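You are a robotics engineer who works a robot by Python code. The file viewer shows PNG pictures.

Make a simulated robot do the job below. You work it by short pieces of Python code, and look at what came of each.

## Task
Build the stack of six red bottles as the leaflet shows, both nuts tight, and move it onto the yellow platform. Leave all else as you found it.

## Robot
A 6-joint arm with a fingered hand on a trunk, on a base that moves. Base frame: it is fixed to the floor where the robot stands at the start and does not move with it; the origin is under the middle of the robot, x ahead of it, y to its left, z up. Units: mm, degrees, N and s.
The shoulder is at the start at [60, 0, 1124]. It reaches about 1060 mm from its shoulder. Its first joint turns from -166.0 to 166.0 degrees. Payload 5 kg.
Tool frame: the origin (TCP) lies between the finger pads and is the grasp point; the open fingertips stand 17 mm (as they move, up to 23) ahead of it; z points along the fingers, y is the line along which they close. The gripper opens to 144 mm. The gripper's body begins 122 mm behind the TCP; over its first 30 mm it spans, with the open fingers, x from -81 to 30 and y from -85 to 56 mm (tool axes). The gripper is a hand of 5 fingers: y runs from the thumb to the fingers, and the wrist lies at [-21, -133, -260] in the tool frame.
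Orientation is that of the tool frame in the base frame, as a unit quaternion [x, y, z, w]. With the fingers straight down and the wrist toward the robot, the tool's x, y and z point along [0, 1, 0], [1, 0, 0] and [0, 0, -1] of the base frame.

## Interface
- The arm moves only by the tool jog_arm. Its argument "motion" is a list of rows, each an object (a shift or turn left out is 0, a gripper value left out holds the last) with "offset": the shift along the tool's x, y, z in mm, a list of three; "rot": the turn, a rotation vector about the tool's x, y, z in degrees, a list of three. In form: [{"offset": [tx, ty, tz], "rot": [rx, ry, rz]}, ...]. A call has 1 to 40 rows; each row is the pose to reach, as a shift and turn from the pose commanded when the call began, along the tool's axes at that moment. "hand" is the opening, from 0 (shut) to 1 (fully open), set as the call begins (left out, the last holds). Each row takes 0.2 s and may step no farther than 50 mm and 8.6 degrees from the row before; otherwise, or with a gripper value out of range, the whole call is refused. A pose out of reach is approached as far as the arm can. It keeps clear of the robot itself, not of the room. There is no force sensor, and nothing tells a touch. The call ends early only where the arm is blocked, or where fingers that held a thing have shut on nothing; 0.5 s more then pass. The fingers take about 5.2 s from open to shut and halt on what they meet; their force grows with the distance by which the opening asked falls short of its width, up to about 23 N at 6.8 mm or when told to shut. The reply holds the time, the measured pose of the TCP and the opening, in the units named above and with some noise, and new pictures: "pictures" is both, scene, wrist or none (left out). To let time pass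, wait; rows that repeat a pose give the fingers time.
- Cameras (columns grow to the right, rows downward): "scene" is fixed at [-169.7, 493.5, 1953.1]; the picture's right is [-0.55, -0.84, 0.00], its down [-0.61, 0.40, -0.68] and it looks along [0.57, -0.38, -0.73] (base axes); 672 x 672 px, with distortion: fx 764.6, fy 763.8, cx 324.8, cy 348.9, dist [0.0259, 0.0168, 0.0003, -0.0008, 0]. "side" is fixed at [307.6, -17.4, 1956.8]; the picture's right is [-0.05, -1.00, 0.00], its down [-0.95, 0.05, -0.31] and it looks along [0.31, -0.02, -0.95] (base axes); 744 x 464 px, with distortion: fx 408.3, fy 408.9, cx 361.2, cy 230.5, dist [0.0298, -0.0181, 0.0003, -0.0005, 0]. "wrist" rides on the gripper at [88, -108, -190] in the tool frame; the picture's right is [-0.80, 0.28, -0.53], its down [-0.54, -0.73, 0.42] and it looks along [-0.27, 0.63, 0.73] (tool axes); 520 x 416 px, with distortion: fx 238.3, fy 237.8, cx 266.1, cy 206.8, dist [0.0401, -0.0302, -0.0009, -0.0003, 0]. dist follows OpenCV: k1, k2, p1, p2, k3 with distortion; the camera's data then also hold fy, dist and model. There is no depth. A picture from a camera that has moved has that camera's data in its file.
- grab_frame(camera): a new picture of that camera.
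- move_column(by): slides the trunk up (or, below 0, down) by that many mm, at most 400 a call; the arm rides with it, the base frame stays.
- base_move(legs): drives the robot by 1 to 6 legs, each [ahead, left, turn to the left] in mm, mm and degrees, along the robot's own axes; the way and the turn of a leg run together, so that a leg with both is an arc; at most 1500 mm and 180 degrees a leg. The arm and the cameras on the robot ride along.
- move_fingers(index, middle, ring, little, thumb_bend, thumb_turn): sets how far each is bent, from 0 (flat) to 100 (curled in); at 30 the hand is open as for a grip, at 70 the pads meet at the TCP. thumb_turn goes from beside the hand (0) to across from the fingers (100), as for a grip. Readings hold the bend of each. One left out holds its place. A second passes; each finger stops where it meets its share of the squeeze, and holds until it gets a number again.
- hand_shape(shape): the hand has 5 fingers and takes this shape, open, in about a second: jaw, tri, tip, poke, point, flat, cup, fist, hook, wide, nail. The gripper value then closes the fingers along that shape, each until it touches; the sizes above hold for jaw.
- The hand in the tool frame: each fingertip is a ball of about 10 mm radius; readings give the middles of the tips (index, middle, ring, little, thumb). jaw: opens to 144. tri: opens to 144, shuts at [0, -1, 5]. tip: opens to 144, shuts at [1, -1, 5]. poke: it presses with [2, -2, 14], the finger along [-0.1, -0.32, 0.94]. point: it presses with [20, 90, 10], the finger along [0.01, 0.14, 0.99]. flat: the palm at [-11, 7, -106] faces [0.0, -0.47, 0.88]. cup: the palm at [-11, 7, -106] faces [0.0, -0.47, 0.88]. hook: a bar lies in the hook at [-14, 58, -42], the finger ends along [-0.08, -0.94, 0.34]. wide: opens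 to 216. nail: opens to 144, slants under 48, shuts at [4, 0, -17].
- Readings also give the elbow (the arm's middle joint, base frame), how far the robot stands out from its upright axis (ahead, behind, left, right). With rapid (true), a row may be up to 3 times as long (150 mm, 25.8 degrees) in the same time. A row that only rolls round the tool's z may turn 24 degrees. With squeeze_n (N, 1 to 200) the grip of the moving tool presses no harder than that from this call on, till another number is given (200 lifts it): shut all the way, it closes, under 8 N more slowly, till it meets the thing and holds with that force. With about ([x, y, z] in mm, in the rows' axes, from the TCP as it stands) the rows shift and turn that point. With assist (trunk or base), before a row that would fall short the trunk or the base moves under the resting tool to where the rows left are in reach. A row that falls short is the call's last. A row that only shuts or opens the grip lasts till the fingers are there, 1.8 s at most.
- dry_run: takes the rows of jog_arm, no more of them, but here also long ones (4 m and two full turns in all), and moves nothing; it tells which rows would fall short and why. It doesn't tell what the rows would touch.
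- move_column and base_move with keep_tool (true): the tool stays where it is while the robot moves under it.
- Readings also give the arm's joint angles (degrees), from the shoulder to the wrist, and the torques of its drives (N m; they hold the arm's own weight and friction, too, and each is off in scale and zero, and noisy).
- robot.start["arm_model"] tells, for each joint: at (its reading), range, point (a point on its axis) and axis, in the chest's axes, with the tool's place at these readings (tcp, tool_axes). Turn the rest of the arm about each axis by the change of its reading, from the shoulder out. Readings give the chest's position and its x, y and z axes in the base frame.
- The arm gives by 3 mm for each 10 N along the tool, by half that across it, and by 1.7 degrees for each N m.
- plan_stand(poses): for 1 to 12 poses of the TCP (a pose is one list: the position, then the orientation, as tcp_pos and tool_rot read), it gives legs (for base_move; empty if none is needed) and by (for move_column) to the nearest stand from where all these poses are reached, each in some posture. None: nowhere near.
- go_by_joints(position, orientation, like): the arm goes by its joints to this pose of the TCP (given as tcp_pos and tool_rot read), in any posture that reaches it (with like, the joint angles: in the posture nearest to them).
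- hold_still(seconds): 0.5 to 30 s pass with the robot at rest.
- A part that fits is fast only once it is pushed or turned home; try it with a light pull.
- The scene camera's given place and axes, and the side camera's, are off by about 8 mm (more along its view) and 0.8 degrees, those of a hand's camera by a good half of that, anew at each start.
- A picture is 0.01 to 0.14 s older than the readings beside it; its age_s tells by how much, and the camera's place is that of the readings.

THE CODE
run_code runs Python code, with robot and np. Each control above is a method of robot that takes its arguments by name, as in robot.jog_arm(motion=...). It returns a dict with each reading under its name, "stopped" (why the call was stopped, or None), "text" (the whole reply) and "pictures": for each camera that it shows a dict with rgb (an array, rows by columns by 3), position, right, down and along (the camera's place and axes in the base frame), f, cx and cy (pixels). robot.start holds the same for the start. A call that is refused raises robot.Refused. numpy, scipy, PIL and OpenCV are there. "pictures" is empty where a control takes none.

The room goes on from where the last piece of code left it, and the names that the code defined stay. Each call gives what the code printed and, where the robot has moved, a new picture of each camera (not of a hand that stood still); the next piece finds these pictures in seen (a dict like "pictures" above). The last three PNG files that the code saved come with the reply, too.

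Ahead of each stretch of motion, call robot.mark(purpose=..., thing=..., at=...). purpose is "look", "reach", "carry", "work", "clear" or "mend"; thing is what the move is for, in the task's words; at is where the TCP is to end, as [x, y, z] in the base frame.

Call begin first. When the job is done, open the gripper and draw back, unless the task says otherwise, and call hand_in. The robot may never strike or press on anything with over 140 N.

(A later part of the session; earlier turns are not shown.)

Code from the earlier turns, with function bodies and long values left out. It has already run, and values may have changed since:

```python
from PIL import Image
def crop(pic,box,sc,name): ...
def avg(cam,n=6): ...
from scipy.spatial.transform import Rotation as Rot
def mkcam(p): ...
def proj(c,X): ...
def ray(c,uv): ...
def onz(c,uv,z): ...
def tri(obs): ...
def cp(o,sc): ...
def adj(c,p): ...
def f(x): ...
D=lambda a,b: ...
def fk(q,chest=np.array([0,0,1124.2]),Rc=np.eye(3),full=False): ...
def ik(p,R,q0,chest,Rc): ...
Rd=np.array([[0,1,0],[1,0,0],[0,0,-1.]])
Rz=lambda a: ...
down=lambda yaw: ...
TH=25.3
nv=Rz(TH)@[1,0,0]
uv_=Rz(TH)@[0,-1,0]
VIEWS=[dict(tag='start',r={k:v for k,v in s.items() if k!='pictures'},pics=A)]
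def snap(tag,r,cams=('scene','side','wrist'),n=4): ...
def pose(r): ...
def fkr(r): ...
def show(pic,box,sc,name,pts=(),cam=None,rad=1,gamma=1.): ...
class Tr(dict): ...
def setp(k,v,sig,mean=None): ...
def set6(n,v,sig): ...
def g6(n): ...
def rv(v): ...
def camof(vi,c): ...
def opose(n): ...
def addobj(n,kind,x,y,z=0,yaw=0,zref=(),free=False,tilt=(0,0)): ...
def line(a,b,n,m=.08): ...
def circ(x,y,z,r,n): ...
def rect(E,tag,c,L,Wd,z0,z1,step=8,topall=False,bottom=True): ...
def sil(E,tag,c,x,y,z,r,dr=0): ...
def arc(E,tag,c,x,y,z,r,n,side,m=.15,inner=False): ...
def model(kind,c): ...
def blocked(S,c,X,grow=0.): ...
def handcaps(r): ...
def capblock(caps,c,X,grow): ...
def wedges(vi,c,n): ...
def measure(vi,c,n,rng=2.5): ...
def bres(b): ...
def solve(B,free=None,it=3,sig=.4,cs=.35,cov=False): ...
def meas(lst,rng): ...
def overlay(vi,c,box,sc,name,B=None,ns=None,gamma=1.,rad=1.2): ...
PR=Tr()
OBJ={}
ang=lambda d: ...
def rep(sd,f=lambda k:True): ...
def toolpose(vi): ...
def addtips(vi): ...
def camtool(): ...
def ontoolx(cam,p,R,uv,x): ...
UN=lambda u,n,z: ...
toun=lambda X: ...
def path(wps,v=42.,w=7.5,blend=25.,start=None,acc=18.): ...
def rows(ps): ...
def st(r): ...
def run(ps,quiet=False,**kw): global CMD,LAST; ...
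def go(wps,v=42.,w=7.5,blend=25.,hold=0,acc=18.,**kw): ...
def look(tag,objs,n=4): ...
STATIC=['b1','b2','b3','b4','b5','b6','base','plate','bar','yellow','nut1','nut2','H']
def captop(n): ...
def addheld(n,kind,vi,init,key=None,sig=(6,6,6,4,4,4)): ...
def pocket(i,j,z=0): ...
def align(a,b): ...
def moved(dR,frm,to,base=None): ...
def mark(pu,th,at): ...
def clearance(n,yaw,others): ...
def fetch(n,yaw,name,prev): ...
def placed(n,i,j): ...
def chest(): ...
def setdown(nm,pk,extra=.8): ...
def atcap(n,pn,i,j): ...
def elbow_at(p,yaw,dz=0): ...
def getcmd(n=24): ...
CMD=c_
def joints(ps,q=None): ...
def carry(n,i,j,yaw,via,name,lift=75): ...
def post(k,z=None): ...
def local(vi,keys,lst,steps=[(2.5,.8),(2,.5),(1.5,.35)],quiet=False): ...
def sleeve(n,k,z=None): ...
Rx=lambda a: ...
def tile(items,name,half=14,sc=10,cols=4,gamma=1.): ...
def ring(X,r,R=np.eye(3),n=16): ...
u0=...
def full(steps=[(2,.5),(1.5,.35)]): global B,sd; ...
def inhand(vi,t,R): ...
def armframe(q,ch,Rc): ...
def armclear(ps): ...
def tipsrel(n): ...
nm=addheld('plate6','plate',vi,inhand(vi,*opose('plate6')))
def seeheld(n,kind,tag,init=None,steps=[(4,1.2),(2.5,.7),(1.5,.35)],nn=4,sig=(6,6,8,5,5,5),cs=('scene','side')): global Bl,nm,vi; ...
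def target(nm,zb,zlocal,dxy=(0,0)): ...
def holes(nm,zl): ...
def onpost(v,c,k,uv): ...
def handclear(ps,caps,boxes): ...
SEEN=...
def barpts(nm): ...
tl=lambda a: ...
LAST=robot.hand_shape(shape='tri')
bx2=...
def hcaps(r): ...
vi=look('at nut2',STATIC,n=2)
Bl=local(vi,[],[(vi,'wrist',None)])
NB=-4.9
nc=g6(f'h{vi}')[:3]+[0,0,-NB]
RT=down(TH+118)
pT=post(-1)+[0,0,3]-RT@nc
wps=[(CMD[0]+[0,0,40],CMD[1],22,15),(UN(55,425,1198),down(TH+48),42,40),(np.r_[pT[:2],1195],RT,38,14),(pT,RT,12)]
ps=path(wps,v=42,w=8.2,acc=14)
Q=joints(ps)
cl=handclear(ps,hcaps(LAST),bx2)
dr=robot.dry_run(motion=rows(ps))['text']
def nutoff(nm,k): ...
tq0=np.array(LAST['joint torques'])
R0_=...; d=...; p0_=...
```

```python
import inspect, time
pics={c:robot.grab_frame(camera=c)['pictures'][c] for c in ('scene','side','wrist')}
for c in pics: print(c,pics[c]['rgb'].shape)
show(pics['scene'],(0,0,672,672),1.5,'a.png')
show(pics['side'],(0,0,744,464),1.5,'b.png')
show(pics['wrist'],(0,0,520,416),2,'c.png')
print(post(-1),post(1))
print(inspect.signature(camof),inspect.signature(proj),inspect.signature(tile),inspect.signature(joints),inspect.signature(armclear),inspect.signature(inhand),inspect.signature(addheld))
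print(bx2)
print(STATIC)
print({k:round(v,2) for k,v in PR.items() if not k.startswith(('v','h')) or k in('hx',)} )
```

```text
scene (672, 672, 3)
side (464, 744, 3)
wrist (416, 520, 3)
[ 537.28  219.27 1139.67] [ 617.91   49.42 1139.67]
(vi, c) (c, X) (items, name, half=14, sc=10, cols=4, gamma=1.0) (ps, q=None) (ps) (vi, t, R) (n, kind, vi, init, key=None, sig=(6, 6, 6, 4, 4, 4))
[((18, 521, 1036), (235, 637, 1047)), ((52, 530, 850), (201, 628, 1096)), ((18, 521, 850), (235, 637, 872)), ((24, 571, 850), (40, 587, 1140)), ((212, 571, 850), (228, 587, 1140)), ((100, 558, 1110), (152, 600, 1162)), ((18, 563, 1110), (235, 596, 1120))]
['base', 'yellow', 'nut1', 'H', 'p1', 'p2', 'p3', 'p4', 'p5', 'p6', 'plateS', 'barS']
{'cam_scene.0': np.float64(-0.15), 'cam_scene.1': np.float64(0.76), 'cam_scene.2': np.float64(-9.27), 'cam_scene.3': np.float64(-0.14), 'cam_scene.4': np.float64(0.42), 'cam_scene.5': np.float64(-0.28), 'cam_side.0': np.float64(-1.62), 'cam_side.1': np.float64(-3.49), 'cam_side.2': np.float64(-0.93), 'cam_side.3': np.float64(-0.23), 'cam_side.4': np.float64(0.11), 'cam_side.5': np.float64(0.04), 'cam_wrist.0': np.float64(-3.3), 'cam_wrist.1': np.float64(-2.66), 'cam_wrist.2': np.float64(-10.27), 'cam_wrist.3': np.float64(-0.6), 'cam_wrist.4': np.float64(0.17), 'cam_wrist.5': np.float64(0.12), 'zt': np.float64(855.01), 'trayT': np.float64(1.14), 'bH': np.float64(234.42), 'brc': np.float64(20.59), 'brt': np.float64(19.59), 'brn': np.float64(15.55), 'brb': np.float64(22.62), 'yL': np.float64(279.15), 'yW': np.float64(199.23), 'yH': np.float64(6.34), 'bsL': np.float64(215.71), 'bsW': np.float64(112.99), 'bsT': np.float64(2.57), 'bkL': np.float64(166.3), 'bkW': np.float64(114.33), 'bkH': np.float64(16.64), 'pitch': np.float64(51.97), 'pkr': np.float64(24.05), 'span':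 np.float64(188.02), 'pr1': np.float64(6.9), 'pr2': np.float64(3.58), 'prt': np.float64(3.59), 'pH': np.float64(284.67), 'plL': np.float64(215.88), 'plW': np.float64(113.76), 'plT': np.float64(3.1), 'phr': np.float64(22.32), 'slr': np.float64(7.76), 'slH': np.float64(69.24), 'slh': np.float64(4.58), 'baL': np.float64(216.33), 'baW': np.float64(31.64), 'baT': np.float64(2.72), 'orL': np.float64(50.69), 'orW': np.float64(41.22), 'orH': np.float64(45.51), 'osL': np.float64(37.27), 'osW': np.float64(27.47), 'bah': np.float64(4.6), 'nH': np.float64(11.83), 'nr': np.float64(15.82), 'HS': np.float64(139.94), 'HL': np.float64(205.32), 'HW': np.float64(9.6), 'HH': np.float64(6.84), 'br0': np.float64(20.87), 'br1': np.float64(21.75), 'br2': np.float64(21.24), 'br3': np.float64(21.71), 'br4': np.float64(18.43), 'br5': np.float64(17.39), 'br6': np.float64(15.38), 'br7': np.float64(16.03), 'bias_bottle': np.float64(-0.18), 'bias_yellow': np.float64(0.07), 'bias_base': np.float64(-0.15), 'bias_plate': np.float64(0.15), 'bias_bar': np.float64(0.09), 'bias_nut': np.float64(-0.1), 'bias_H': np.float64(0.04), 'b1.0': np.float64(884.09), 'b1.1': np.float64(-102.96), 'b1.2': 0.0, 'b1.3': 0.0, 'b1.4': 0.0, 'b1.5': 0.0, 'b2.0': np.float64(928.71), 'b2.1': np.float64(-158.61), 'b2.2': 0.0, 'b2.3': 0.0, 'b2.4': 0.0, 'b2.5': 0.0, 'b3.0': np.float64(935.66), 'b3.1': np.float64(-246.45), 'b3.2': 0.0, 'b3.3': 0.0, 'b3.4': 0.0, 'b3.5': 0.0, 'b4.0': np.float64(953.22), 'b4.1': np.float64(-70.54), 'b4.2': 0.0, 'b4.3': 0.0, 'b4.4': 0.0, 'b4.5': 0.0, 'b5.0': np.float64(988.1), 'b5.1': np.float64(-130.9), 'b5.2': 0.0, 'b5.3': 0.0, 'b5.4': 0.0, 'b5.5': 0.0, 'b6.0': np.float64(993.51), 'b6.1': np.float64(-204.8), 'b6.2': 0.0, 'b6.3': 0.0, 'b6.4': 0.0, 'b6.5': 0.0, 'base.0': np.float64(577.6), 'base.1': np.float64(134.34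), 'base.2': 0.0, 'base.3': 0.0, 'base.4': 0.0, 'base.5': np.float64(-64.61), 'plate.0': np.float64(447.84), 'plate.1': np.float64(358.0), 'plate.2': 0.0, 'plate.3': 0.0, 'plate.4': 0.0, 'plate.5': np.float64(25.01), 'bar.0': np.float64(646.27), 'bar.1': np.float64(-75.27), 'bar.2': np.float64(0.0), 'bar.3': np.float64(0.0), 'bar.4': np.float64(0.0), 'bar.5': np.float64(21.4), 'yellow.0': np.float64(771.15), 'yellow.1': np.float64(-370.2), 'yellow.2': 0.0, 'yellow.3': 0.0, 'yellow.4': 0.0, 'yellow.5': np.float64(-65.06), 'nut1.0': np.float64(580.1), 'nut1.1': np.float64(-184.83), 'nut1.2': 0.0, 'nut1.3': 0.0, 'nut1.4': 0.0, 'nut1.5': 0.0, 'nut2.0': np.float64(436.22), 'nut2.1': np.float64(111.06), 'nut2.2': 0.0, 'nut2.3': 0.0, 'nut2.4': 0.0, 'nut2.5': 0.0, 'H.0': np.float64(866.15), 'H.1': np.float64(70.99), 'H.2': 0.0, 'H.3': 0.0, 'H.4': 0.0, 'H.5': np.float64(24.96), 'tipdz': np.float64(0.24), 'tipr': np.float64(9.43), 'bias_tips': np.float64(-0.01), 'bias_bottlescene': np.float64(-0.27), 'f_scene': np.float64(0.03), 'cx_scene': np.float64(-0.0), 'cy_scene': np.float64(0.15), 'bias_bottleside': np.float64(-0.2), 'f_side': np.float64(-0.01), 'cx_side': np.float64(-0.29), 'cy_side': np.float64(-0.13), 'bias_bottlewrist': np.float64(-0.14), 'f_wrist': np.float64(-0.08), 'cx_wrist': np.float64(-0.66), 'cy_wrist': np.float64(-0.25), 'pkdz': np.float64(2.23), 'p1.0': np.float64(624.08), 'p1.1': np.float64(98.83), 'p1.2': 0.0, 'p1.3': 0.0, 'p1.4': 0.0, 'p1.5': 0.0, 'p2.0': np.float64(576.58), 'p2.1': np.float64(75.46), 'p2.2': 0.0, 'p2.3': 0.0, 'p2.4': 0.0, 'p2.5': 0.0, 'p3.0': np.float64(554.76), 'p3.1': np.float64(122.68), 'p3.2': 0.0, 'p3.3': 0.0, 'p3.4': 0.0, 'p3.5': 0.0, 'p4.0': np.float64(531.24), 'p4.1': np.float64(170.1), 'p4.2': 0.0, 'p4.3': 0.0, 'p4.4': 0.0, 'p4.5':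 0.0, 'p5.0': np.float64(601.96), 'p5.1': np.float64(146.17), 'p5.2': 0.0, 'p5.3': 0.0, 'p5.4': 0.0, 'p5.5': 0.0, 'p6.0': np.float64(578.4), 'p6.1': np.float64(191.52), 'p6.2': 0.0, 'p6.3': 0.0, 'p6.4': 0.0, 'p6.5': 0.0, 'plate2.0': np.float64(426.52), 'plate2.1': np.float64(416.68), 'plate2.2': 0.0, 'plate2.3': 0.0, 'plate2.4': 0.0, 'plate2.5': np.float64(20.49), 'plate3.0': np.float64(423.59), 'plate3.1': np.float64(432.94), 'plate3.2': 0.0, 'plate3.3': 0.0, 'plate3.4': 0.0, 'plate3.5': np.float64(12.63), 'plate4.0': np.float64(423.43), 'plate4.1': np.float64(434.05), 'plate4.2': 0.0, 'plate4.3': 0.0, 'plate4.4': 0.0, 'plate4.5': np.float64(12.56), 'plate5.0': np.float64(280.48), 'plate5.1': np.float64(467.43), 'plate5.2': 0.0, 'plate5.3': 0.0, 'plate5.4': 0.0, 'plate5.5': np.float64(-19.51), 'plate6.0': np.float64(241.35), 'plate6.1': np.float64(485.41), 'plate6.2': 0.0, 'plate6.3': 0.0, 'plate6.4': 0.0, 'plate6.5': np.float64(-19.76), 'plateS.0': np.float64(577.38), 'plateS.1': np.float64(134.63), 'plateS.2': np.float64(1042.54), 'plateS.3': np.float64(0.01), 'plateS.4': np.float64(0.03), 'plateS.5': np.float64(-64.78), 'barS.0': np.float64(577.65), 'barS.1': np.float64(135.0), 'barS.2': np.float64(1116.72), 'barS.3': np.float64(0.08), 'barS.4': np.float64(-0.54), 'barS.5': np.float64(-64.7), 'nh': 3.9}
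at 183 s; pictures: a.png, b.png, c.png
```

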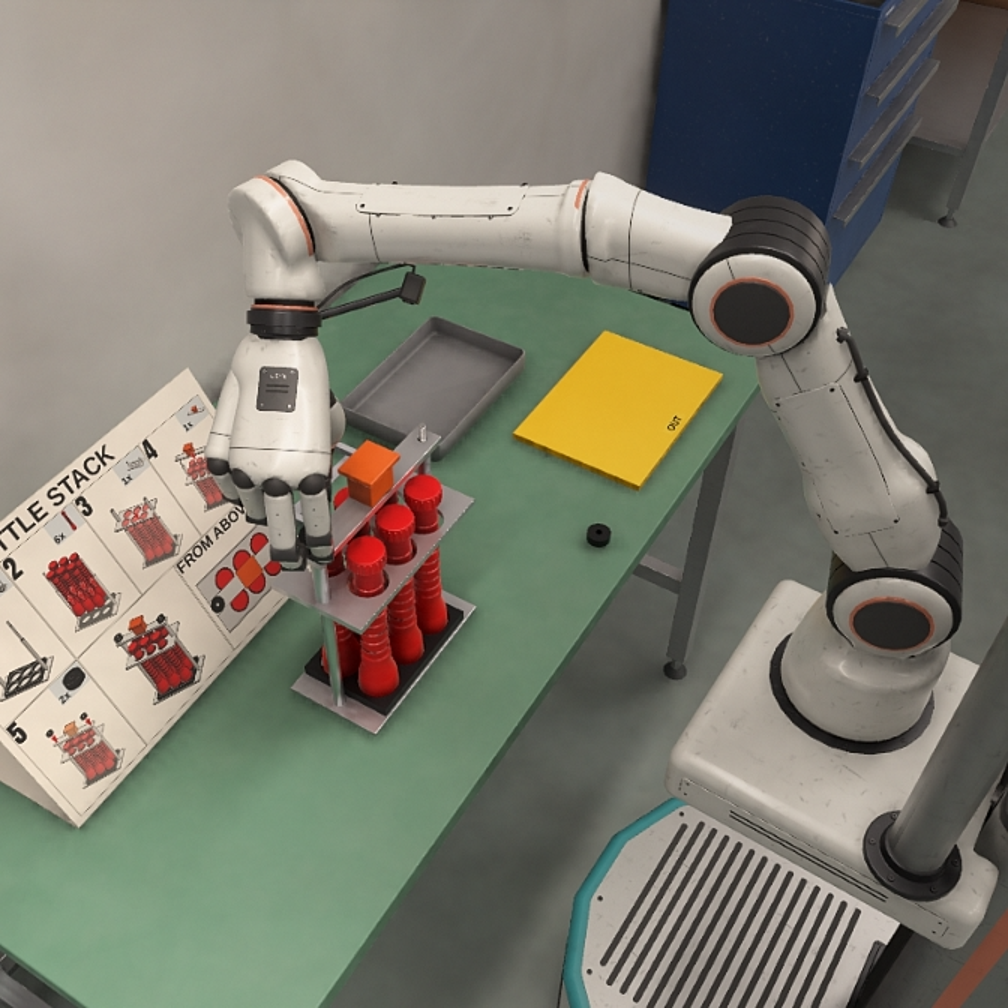

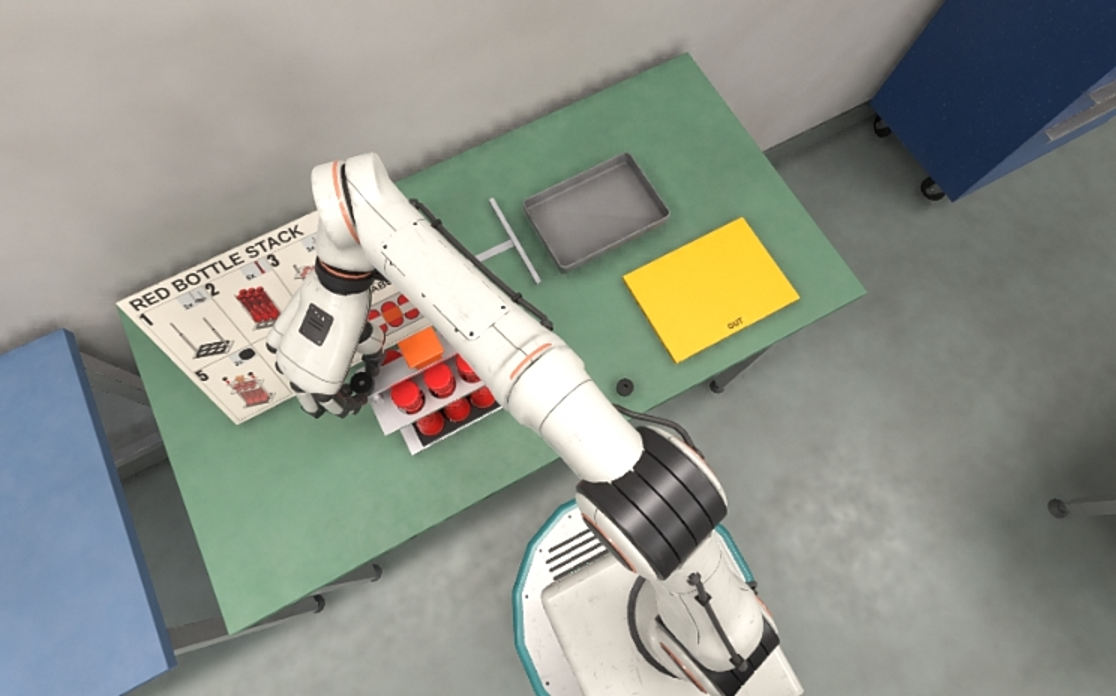

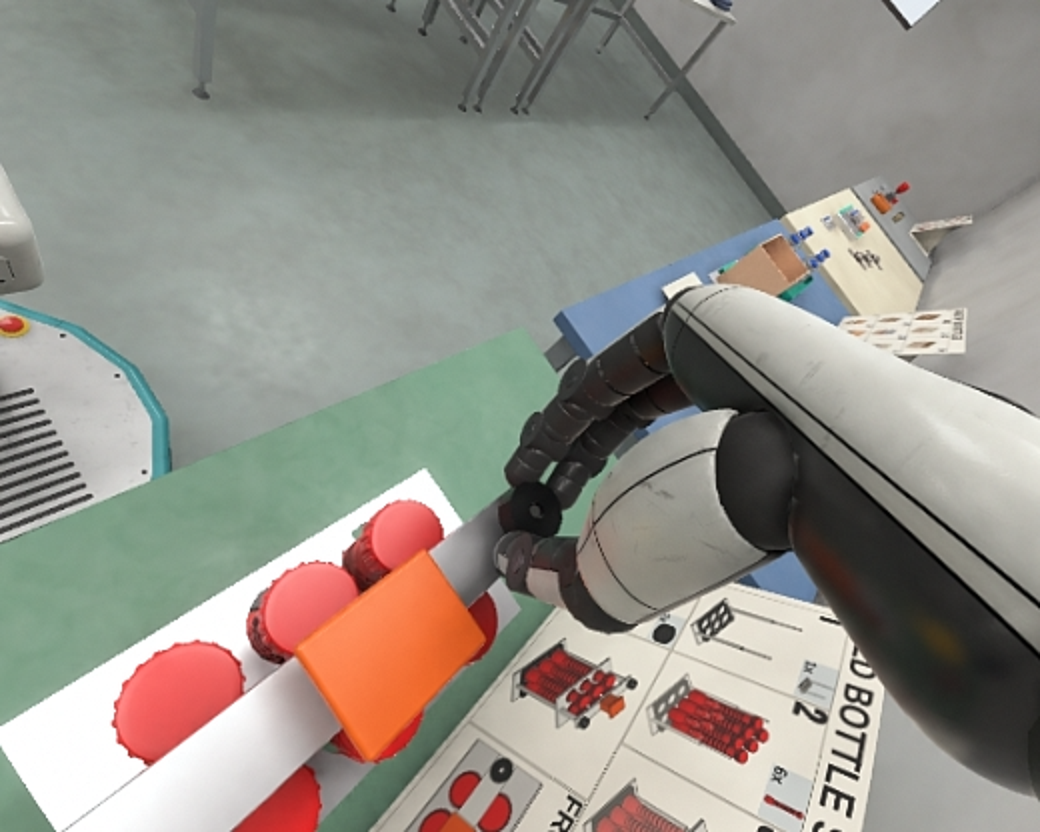

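```python
def yawof(R): 
    M=R@Rd.T; return np.degrees(np.arctan2(M[1,0],M[0,0]))
def relyaw(R): return (yawof(R)-TH+180)%360-180
def turnps(ang,dz=0.,c=None,step=16.,ramp=(.4,.75),shift=(0,0)):
    p,R=CMD; c=p+R@np.array([0,.5,0]) if c is None else c
    n=max(1,int(np.ceil(abs(ang)/step-2*sum(ramp))))
    w=np.array(list(ramp)+[1]*n+list(ramp)[::-1]); s=np.cumsum(w)/w.sum()
    return [(c+Rz(ang*k)@(p-c)+np.array([shift[0],shift[1],dz])*k, Rz(ang*k)@R) for k in s]
print(relyaw(CMD[1]))
ps=turnps(-218)
print(len(ps),handclear(ps,hcaps(LAST),[b for i,b in enumerate(bx2) if i not in (3,)]))
print(armclear(ps))
print(np.round(joints(ps)[0] if isinstance(joints(ps),tuple) else joints(ps)))
print(robot.dry_run(motion=rows(ps))['text'])
print(rows(ps)[-3:])
```

```text
118.0
16 [0. 0. 0. 0. 0. 0. 1. 1. 2. 1. 0. 1. 2. 1. 1. 1.]
[276. 271. 266. 267. 275. 288. 293. 293. 293. 293. 293. 293. 293. 293. 290. 287.]
[[ -16.   22.   78.    4.  104. -135.    0.]
 [ -16.   18.   84.   10.   94. -123.    0.]
 [ -16.   12.   92.   16.   80. -107.    0.]
 [ -17.    7.   99.   18.   67.  -89.    0.]
 [ -20.    2.  104.   16.   55.  -67.    0.]
 [ -23.   -2.  108.    6.   45.  -40.    0.]
 [ -28.   -3.  110.  -12.   42.   -8.    0.]
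 [ -33.   -3.  110.  -32.   47.   21.    0.]
 [ -37.   -1.  107.  -47.   57.   42.    0.]
 [ -41.    3.  103.  -56.   70.   56.    0.]
 [ -43.    8.   97.  -63.   83.   65.    0.]
 [ -44.   13.   90.  -67.   97.   72.    0.]
 [ -44.   19.   82.  -71.  112.   76.    0.]
 [ -43.   25.   74.  -76.  126.   78.    0.]
 [ -41.   30.   67.  -80.  138.   78.    0.]
 [ -41.   32.   64.  -83.  145.   77.    0.]]
would fall short: row 13, 14, 15, 16 (row 13: joint 6 at its end (1 is at the shoulder); short by 2.0 mm and 149.0 degrees; another posture of the arm reaches the last pose; with assist the robot looks for a place from which the rows are in reach)
fingertips at the last pose, as now bent (base frame): [[554.0, 204.0, 1133.0], [531.0, 196.0, 1133.0], [502.0, 215.0, 1231.0], [486.0, 212.0, 1238.0], [532.0, 241.0, 1134.0]]
[{'offset': [-0.175, 0.968, 0.0], 'rot': [-0.0, -0.0, -159.531]}, {'offset': [-0.264, 0.924, 0.0], 'rot': [-0.0, -0.0, -148.098]}, {'offset': [-0.308, 0.894, 0.0], 'rot': [-0.0, -0.0, -142.0]}]
at 183 s; pictures: scene, wrist, side
```

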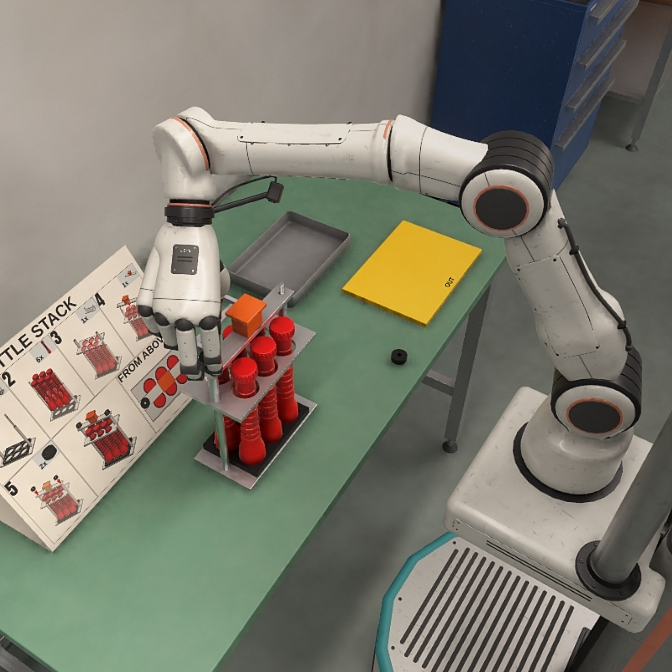

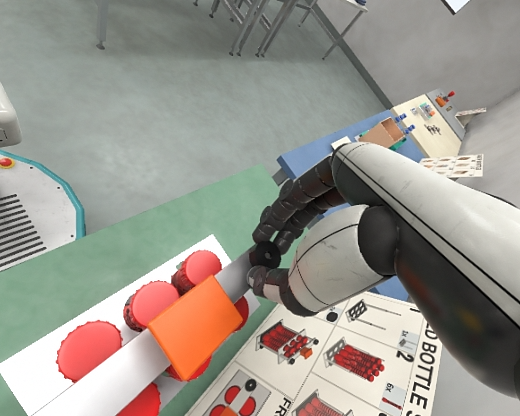

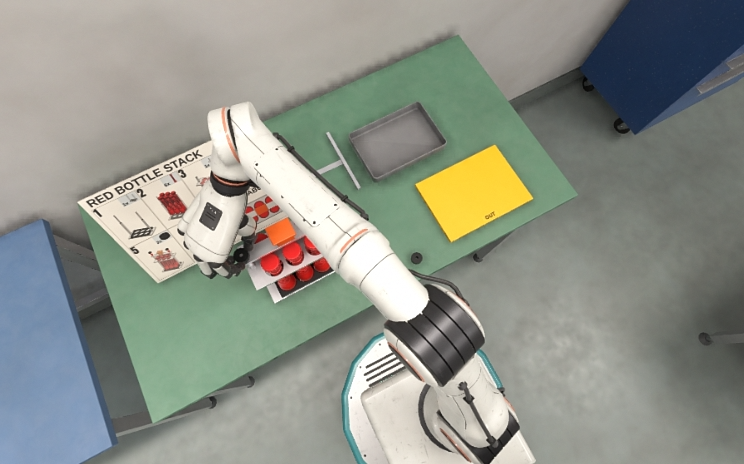

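```python
def rd(r):
    R=Rot.from_quat(r['tool_rot']).as_matrix()
    print('t',r['time_s'],'dp',np.round(np.array(r['tcp_pos'])-CMD[0],1),'yaw cmd/meas',round(relyaw(CMD[1]),1),round(relyaw(R),1),'tq',r['joint torques'],'gap',r['finger_gap'],'tips',r['fingertips'][0],r['fingertips'][1],r['fingertips'][4],r['stopped'])
mark('work','left nut',CMD[0])
ps=turnps(-110,step=10)
r=run(ps)
rd(LAST)
seeheld('nut2','nut','scr1',sig=(2,2,1,1,1,0))
nutoff(nm,-1); print(g6(OBJ[nm]['held']))
def nutviews(k,vi_=None,gam=.6):
    v=vi if vi_ is None else vi_
    ims=[]
    for c,h in (('scene',40),('side',30),('wrist',55)):
        u,w=proj(camof(v,c),np.array([post(k)-[0,0,10]]))[0]; u=int(u);w=int(w)
        ims.append(show(VIEWS[v][c] if c in VIEWS[v] else VIEWS[v]['pics'][c],(u-h,w-h,u+h,w+h),560/(2*h),None,gamma=gam)[:559,:559])
    Image.fromarray(np.hstack(ims)).save('a.png')
print(VIEWS[vi].keys())
```

```text
t 186.5 stop None tcp [ 537.   218.4 1142.2] err [-0.2  -0.84  3.31] [ 0.26 -0.01 -0.02] gap 23.7 
 tips [[11.5, 18.7, 5.8], [-13.8, 21.1, 4.8], [-35.8, -5.8, -93.3], [-52.2, -7.4, -100.1], [-0.6, -23.1, 4.3]] 
 q [-33.1, -3.0, 0.0, 109.4, -33.4, 47.3, 22.9] tq [-2.51, -16.06, 0.85, -13.46, -0.1, -1.33, -0.19] chest z 1124.1
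t 186.5 dp [-0.2 -0.8  3.3] yaw cmd/meas 8.0 8.0 tq [-2.51, -16.06, 0.85, -13.46, -0.1, -1.33, -0.19] gap 23.7 tips [11.5, 18.7, 5.8] [-13.8, 21.1, 4.8] [-0.6, -23.1, 4.3] None
wr:base:78/0.11 wr:yellow:11/0.06 wr:p2:27/0.21 wr:p3:9/0.13 wr:p4:10/0.38 wr:plateS:43/0.15 wr:barS:19/0.27 wr:tips59:6/0.39 wr:nut2@59:7/0.39 sc:nut2@59:6/0.36
h59.0 1.07±0.44; h59.1 1.52±0.69; h59.2 11.80±0.85; h59.3 -0.28±0.99; h59.4 -0.38±0.98; v59.0 0.05±0.26; v59.1 0.44±0.26; v59.2 0.06±0.30; v59.3 0.07±0.03; v59.4 0.01±0.04; v59.5 -0.01±0.03
tool err [-0.01 -0.19  1.87] [ 0.32 -0.04 -0.03]
nut foot - post tip [ -1.16   1.26 -15.6 ]
[ 1.07  1.52 11.8  -0.28 -0.38 -3.3 ]
dict_keys(['tag', 'r', 'pics', 'objs', 'cmd'])
at 186 s; pictures: scene, wrist, side
```

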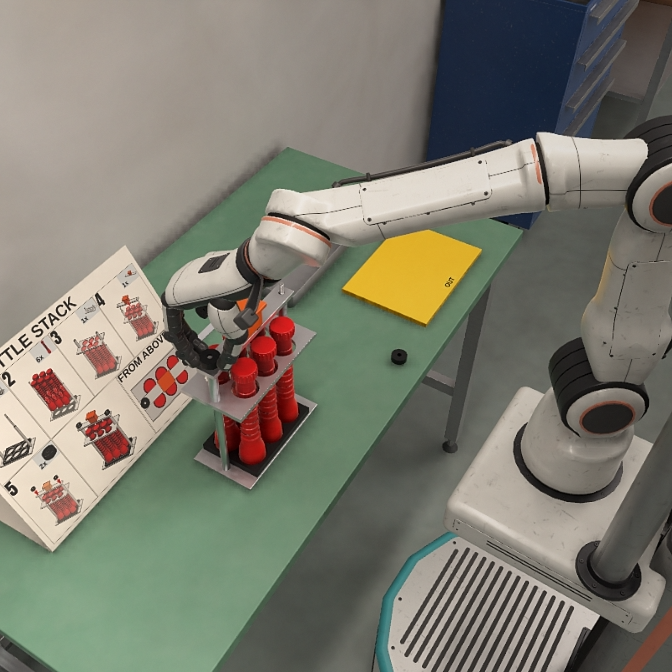

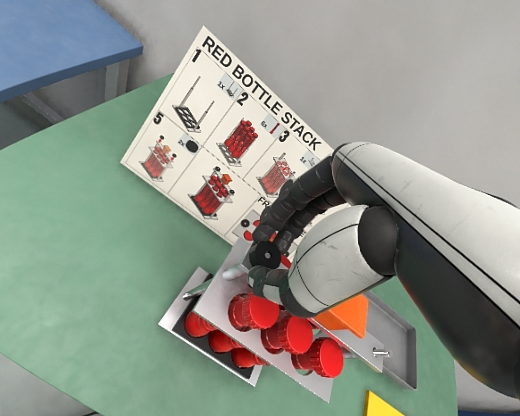

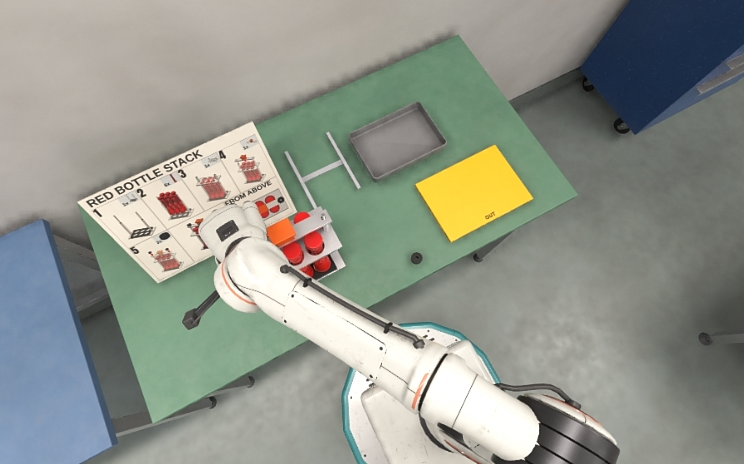

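```python
nutviews(-1)
im=Image.open('a.png'); im.save('b.png')
nutviews(-1,58)
```

```text
at 186 s; pictures: b.png, a.png
```

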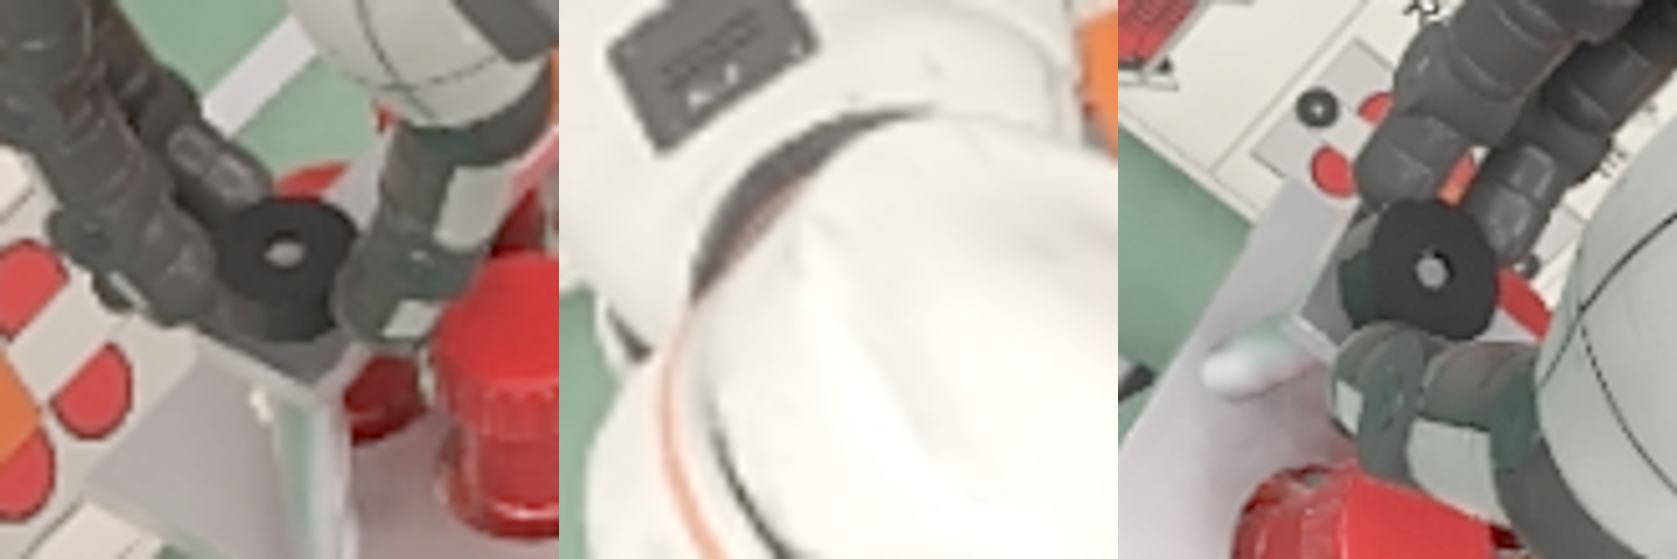

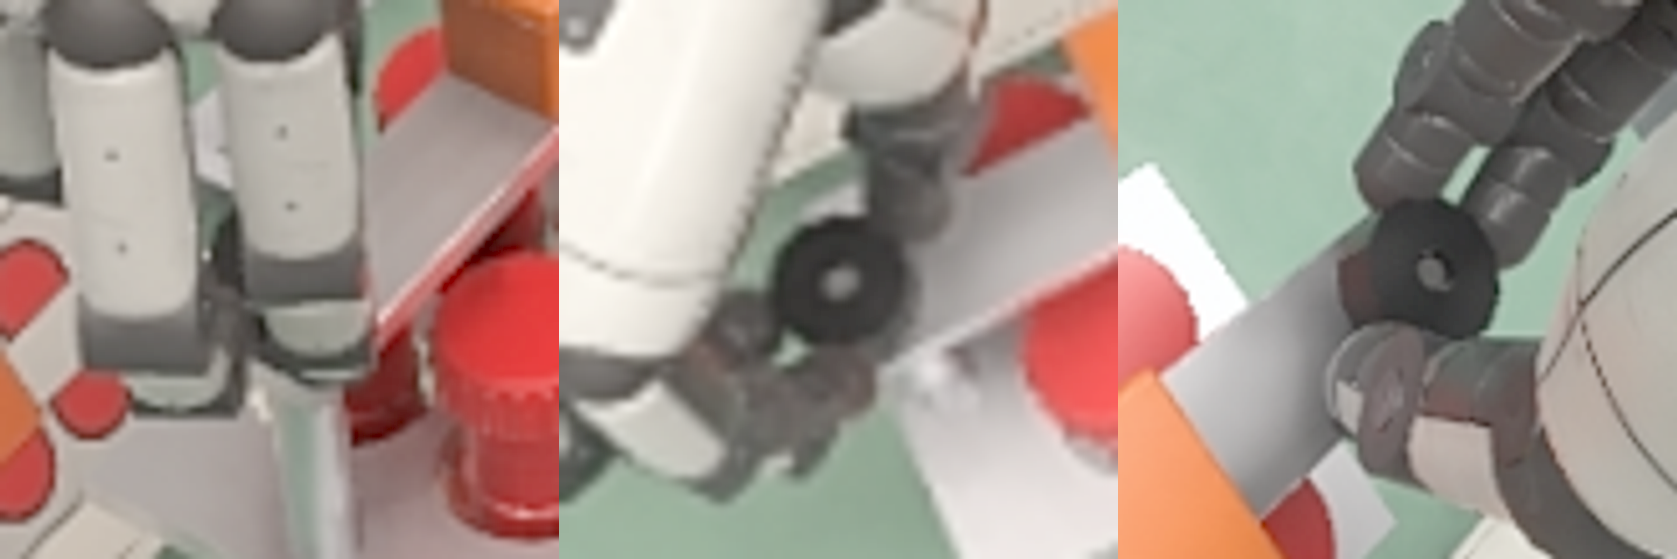

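```python
ps=turnps(-105,step=12)
print(robot.dry_run(motion=rows(ps))['text'][:200])
r=run(ps,quiet=True)
rd(LAST)
seeheld('nut2','nut','scr2',sig=(2,2,1,1,1,0))
nutoff(nm,-1); print(g6(OBJ[nm]['held']))
nutviews(-1)
```

```text
every row is in reach
fingertips at the last pose, as now bent (base frame): [[555.0, 205.0, 1132.0], [532.0, 195.0, 1133.0], [502.0, 213.0, 1231.0], [486.0, 209.0, 1238.0], [530.0, 241.0, 1134.0]]
t 189.1 dp [ 0.  -1.7  2.8] yaw cmd/meas -97.0 -97.1 tq [-2.17, -25.91, 0.71, -11.69, -0.52, -0.18, -0.18] gap 24.0 tips [12.1, 17.6, 5.7] [-13.3, 19.9, 5.2] [-0.2, -24.0, 3.1] None
wr:base:95/0.29 wr:yellow:63/0.07 wr:H:40/0.10 wr:p1:27/0.20 wr:p5:8/0.08 wr:p6:5/0.45 wr:plateS:46/0.15 wr:barS:36/0.32 wr:tips60:6/0.26 wr:nut2@60:5/0.32 sc:nut2@60:8/0.35
h60.0 2.98±0.30; h60.1 -0.60±0.80; h60.2 13.97±0.51; h60.3 -0.37±0.99; h60.4 -0.41±0.98; v60.0 0.63±0.20; v60.1 0.27±0.21; v60.2 0.44±0.26; v60.3 0.01±0.02; v60.4 -0.06±0.03; v60.5 0.05±0.03
tool err [ 0.02 -1.37  1.2 ] [ 0.09 -0.39 -0.16]
nut foot - post tip [  0.5    3.02 -18.44]
[ 2.98 -0.6  13.97 -0.37 -0.41 -3.3 ]
at 189 s; pictures: scene, wrist, side, a.png
```

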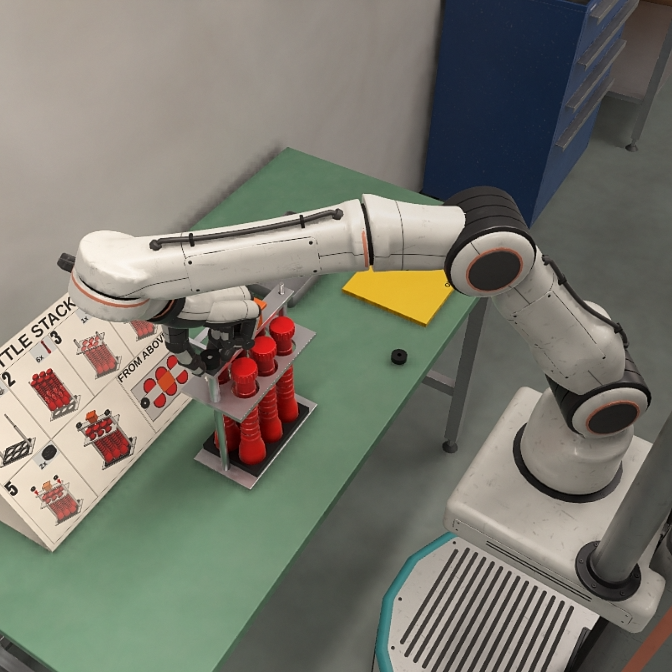

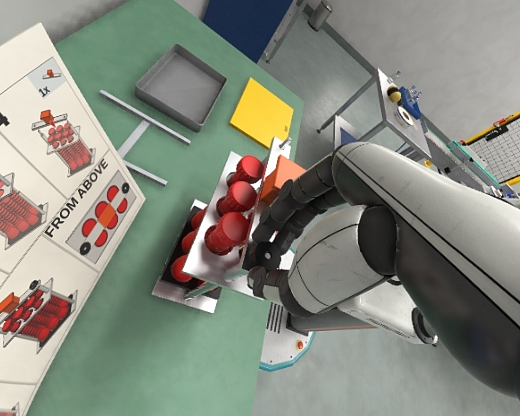

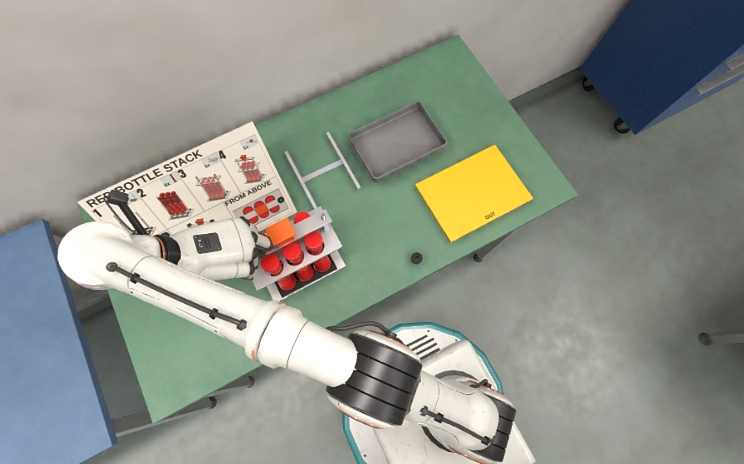

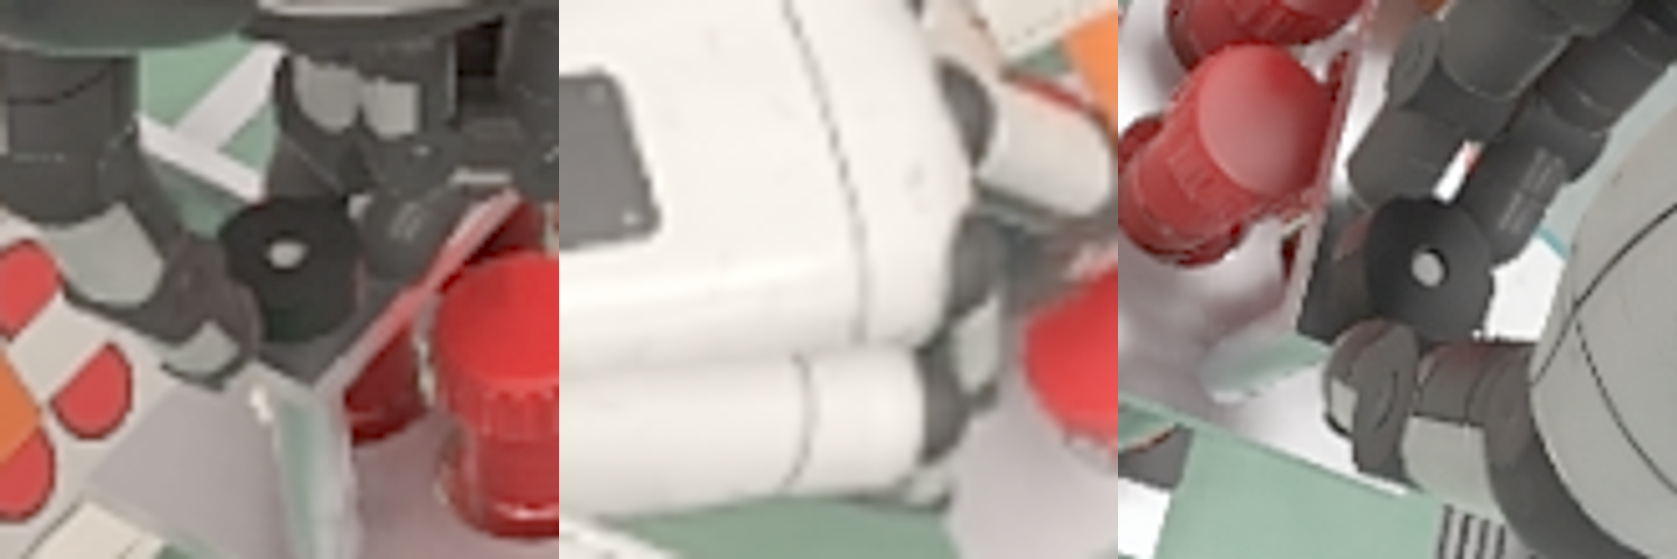

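```python
def zoomnut(vs,k,c='scene',h=18,gam=.5,name='a.png',lo=0,hi=120):
    ims=[]
    for v in vs:
        u,w=proj(camof(v,c),np.array([post(k)-[0,0,6]]))[0]; u=int(round(u));w=int(round(w))
        im=VIEWS[v]['pics'][c]['rgb'].astype(float); im=np.clip((im-lo)/(hi-lo),0,1)*255
        ims.append(show(im.astype(np.uint8),(u-h,w-h,u+h,w+h),540/(2*h),None,gamma=gam)[:539,:539])
    Image.fromarray(np.hstack(ims)).save(name)
zoomnut([59,60],-1,gam=.8)
zoomnut([58,59,60],-1,'wrist',h=27,gam=.8,name='b.png')
print([ (i,VIEWS[i]['tag']) for i in range(50,61)])
```

```text
[(50, 'bar seated'), (51, 'bar eased'), (52, 'bar levelled'), (53, 'over nut2'), (54, 'at nut2'), (55, 'grip nut'), (56, 'nut over post'), (57, 'nut on post'), (58, 'nut on post'), (59, 'scr1'), (60, 'scr2')]
at 189 s; pictures: a.png, b.png
```

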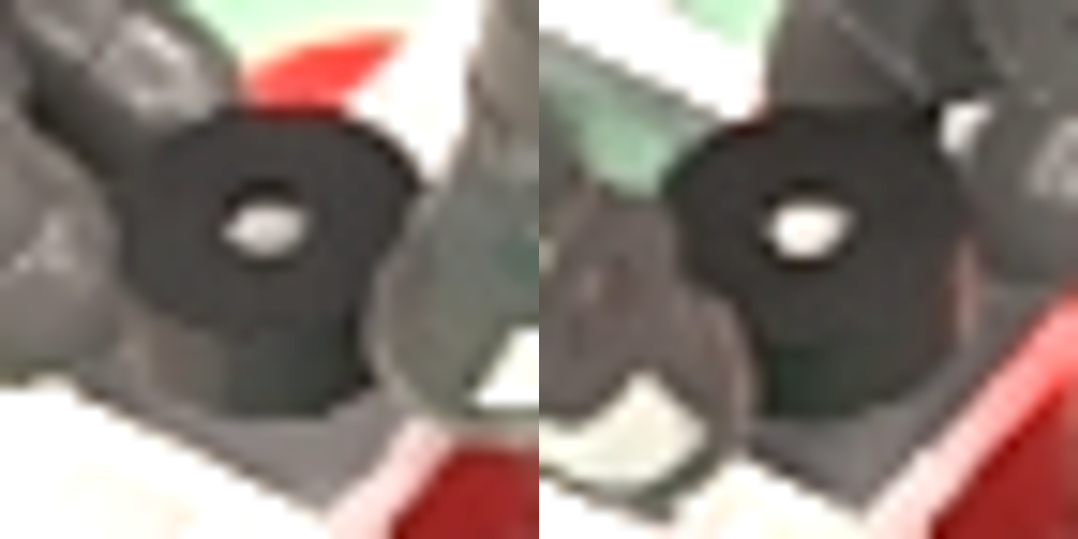

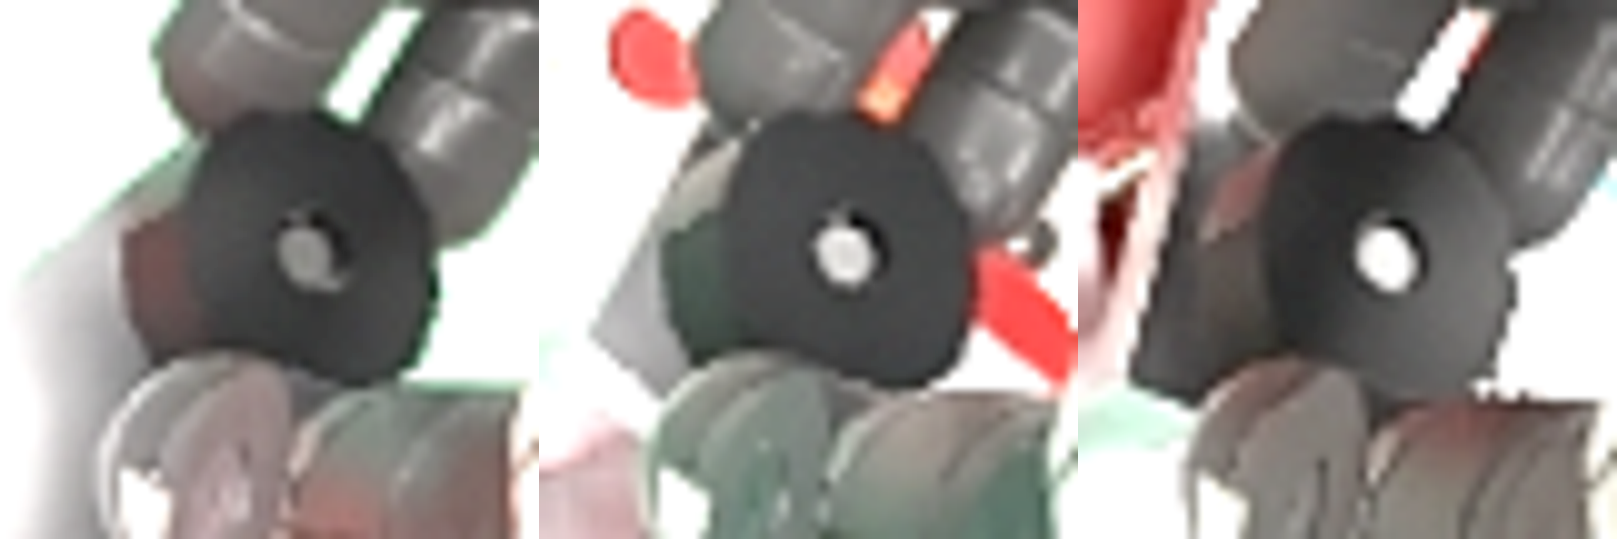

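```python
from scipy.ndimage import map_coordinates
import matplotlib
for v in (56,57,58,59,60):
    print(v,VIEWS[v]['tag'],np.round(VIEWS[v]['r']['tcp_pos'],2),np.round(toolpose(v)[0],2),np.round(VIEWS[v]['cmd'][0],2),VIEWS[v]['r']['joint torques'])
u0,w0=proj(camof(60,'scene'),np.array([post(-1)]))[0]; print(u0,w0)
np.set_printoptions(linewidth=200)
for v in (59,60):
    g=VIEWS[v]['pics']['scene']['rgb'].astype(float).mean(2)
    print(v); print(np.round(g[int(w0)-10:int(w0)+17,int(u0)-5:int(u0)+7]).astype(int))
```

```text
Traceback (most recent call last):
  File "code91", line 2, in <module>
    import matplotlib
ModuleNotFoundError: No module named 'matplotlib'
at 189 s; pictures: none, as the robot has not moved
```

```python
for v in (56,57,58,59,60):
    print(v,VIEWS[v]['tag'],np.round(VIEWS[v]['r']['tcp_pos'],2),np.round(toolpose(v)[0],2),np.round(VIEWS[v]['cmd'][0],2),VIEWS[v]['r']['joint torques'])
u0,w0=proj(camof(60,'scene'),np.array([post(-1)]))[0]; print(u0,w0)
np.set_printoptions(linewidth=200)
for v in (59,60):
    g=VIEWS[v]['pics']['scene']['rgb'].astype(float).mean(2)
    print(v); print(np.round(g[int(w0)-10:int(w0)+17,int(u0)-5:int(u0)+7]).astype(int))
```

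```text
56 nut over post [ 539.7  217.8 1159.6] [ 538.29  218.71 1159.34] [ 538.27  218.57 1160.09] [-3.24, -28.12, 1.13, -13.32, 3.45, 1.76, -0.04]
57 nut on post [ 538.   217.6 1155.3] [ 536.91  218.58 1154.52] [ 537.63  218.87 1154.89] [-3.01, -28.22, 0.86, -13.62, 3.43, 1.7, -0.06]
58 nut on post [ 538.2  218.1 1142.2] [ 537.31  219.29 1140.94] [ 538.02  219.22 1138.89] [-2.34, -24.05, 1.06, -12.04, 2.31, 0.55, -0.29]
59 scr1 [ 537.   218.4 1142.2] [ 537.19  219.06 1140.76] [ 537.2   219.24 1138.89] [-2.51, -16.06, 0.85, -13.46, -0.1, -1.33, -0.19]
60 scr2 [ 537.5  218.3 1141.7] [ 537.48  218.63 1140.09] [ 537.46  219.99 1138.89] [-2.17, -25.91, 0.71, -11.69, -0.52, -0.18, -0.18]
209.21172327947662 356.75284739545134
59
[[ 77  53  49  48  95  88  74  64  64  64  63  61]
 [ 73  64  49  43  69  69  67  69  68  67  62  67]
 [ 72  66  54  42  54  65  59  57  53  64  72 108]
 [ 60  56  27  19  22  23  22  23  23  21  28  79]
 [ 26  20  20  21  23  24  22  24  23  23  19  17]
 [ 20  21  22  22  22  23  23  24  23  23  23  20]
 [ 22  23  22  22  22  22  22  23  23  23  23  22]
 [ 22  22  22  21  22  22  22  23  23  22  23  22]
 [ 22  23  20  20  12  10  10  16  22  22  22  22]
 [ 23  23  21  10  24  33  31  22  23  20  23  21]
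 [ 24  23  21  30  87  96  90  72  37  20  22  22]
 [ 24  22  23  67 100  91  88  74  32  21  22  21]
 [ 24  23  20  26  52  68  59  37  21  23  21  21]
 [ 24  23  23  22  19  20  18  19  23  23  22  21]
 [ 23  24  23  24  23  21  23  23  23  22  22  20]
 [ 23  24  24  24  24  23  23  23  23  22  22  20]
 [ 24  24  23  24  24  23  23  23  23  22  22  16]
 [ 25  23  23  24  23  22  21  21  22  20  18  12]
 [ 36  35  28  25  22  25  24  23  21  19  16  13]
 [ 35  35  33  28  27  25  24  23  20  19  17  14]
 [ 36  35  34  27  26  25  24  22  21  20  18  15]
 [ 36  35  33  27  26  25  24  22  21  20  17  15]
 [ 39  35  32  26  25  24  24  22  20  17  16  25]
 [ 53  45  36  29  26  26  25  23  21  22  46  55]
 [ 47  51  54  53  51  52  53  55  55  54  53  53]
 [ 58  45  48  53  54  54  54  53  53  53  53  53]
 [125  92  54  46  50  52  52  53  54  54  52  52]]
60
[[181 190 121  43  34  34  32  31  29  26  26  36]
 [181 190 107  37  34  33  32  31  29  27  24  24]
 [193 191 107  40  33  32  33  31  30  28  26  22]
 [120 119  59  23  15  16  17  20  20  18  17  17]
 [ 29  16  12  13  17  18  15  15  16  16  17  17]
 [ 13  16  17  17  17  17  17  17  17  17  18  17]
 [ 19  18  18  18  17  18  18  18  18  18  18  19]
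 [ 19  20  18  18  18  18  19  18  19  19  19  18]
 [ 18  19  18  18  15  10  11  15  18  20  20  19]
 [ 20  20  17  10  29  40  38  29  19  18  20  18]
 [ 18  18  21  35 103 117 113  92  48  19  19  19]
 [ 18  17  19  52 122 115 115  93  35  18  20  20]
 [ 19  19  15  16  81 105  89  42  15  21  21  21]
 [ 18  19  18  14  14  16  15  15  20  22  22  21]
 [ 17  17  18  18  17  17  18  20  21  22  22  22]
 [ 16  16  18  18  19  20  21  22  22  22  23  23]
 [ 36  16  19  20  20  22  21  22  23  23  23  22]
 [ 45  24  16  21  20  21  21  22  22  23  23  23]
 [ 46  32  13  18  20  21  20  19  21  21  22  22]
 [ 41  37  15  12  14  14  16  19  21  22  22  22]
 [ 38  43  22  12  16  16  17  19  22  22  22  22]
 [ 36  49  27  12  15  16  18  19  21  21  22  22]
 [ 36  49  28  11  14  16  18  19  19  20  20  20]
 [ 35  45  25  13  16  16  18  20  20  27  41  45]
 [ 36  47  39  34  34  31  30  35  40  43  45  47]
 [ 38  40  27  33  35  36  39  40  43  47  47  48]
 [ 53  67  33  27  31  36  41  45  46  49  48  47]]
at 189 s; pictures: none, as the robot has not moved
```

```python
if 'rows_old' not in globals(): rows_old=rows
def rows(ps):
    rs=rows_old(ps); prev=np.zeros(3)
    for r_ in rs:
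        v=np.array(r_['rot']); a=np.linalg.norm(v)
        if a>1e-6:
            alt=v*(a-360)/a
            if np.linalg.norm(alt-prev)<np.linalg.norm(v-prev): v=alt
        r_['rot']=[round(float(x),3) for x in v]; prev=v
    return rs
ps=[CMD]+turnps(227,step=22,ramp=(.35,.7))
print(len(ps),[r_['rot'][2] for r_ in rows(ps)])
print(robot.dry_run(motion=rows(ps))['text'])
print(np.round(joints(ps)))
```

```text
14 [0.0, -7.158, -21.473, -41.923, -62.374, -82.824, -103.275, -123.725, -144.176, -164.626, -185.077, -205.527, -219.842, -227.0]
every row is in reach
fingertips at the last pose, as now bent (base frame): [[517.0, 215.0, 1133.0], [526.0, 239.0, 1133.0], [559.0, 249.0, 1231.0], [567.0, 263.0, 1238.0], [560.0, 209.0, 1134.0]]
[[ -41.   31.   65.  -82.  141.   77.    0.]
 [ -42.   28.   70.  -78.  134.   78.    0.]
 [ -43.   23.   78.  -73.  119.   77.    0.]
 [ -44.   15.   89.  -68.  100.   73.    0.]
 [ -42.    7.   98.  -62.   81.   64.    0.]
 [ -39.    1.  105.  -52.   63.   50.    0.]
 [ -33.   -3.  109.  -35.   48.   25.    0.]
 [ -27.   -3.  110.   -9.   42.  -14.    0.]
 [ -21.   -0.  106.   12.   50.  -55.    0.]
 [ -17.    6.  100.   18.   65.  -86.    0.]
 [ -16.   13.   91.   15.   83. -110.    0.]
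 [ -16.   21.   80.    6.  101. -132.    0.]
 [ -17.   27.   72.   -3.  115. -147.    0.]
 [ -18.   30.   68.   -8.  122. -156.    0.]]
at 189 s; pictures: scene, wrist, side
```

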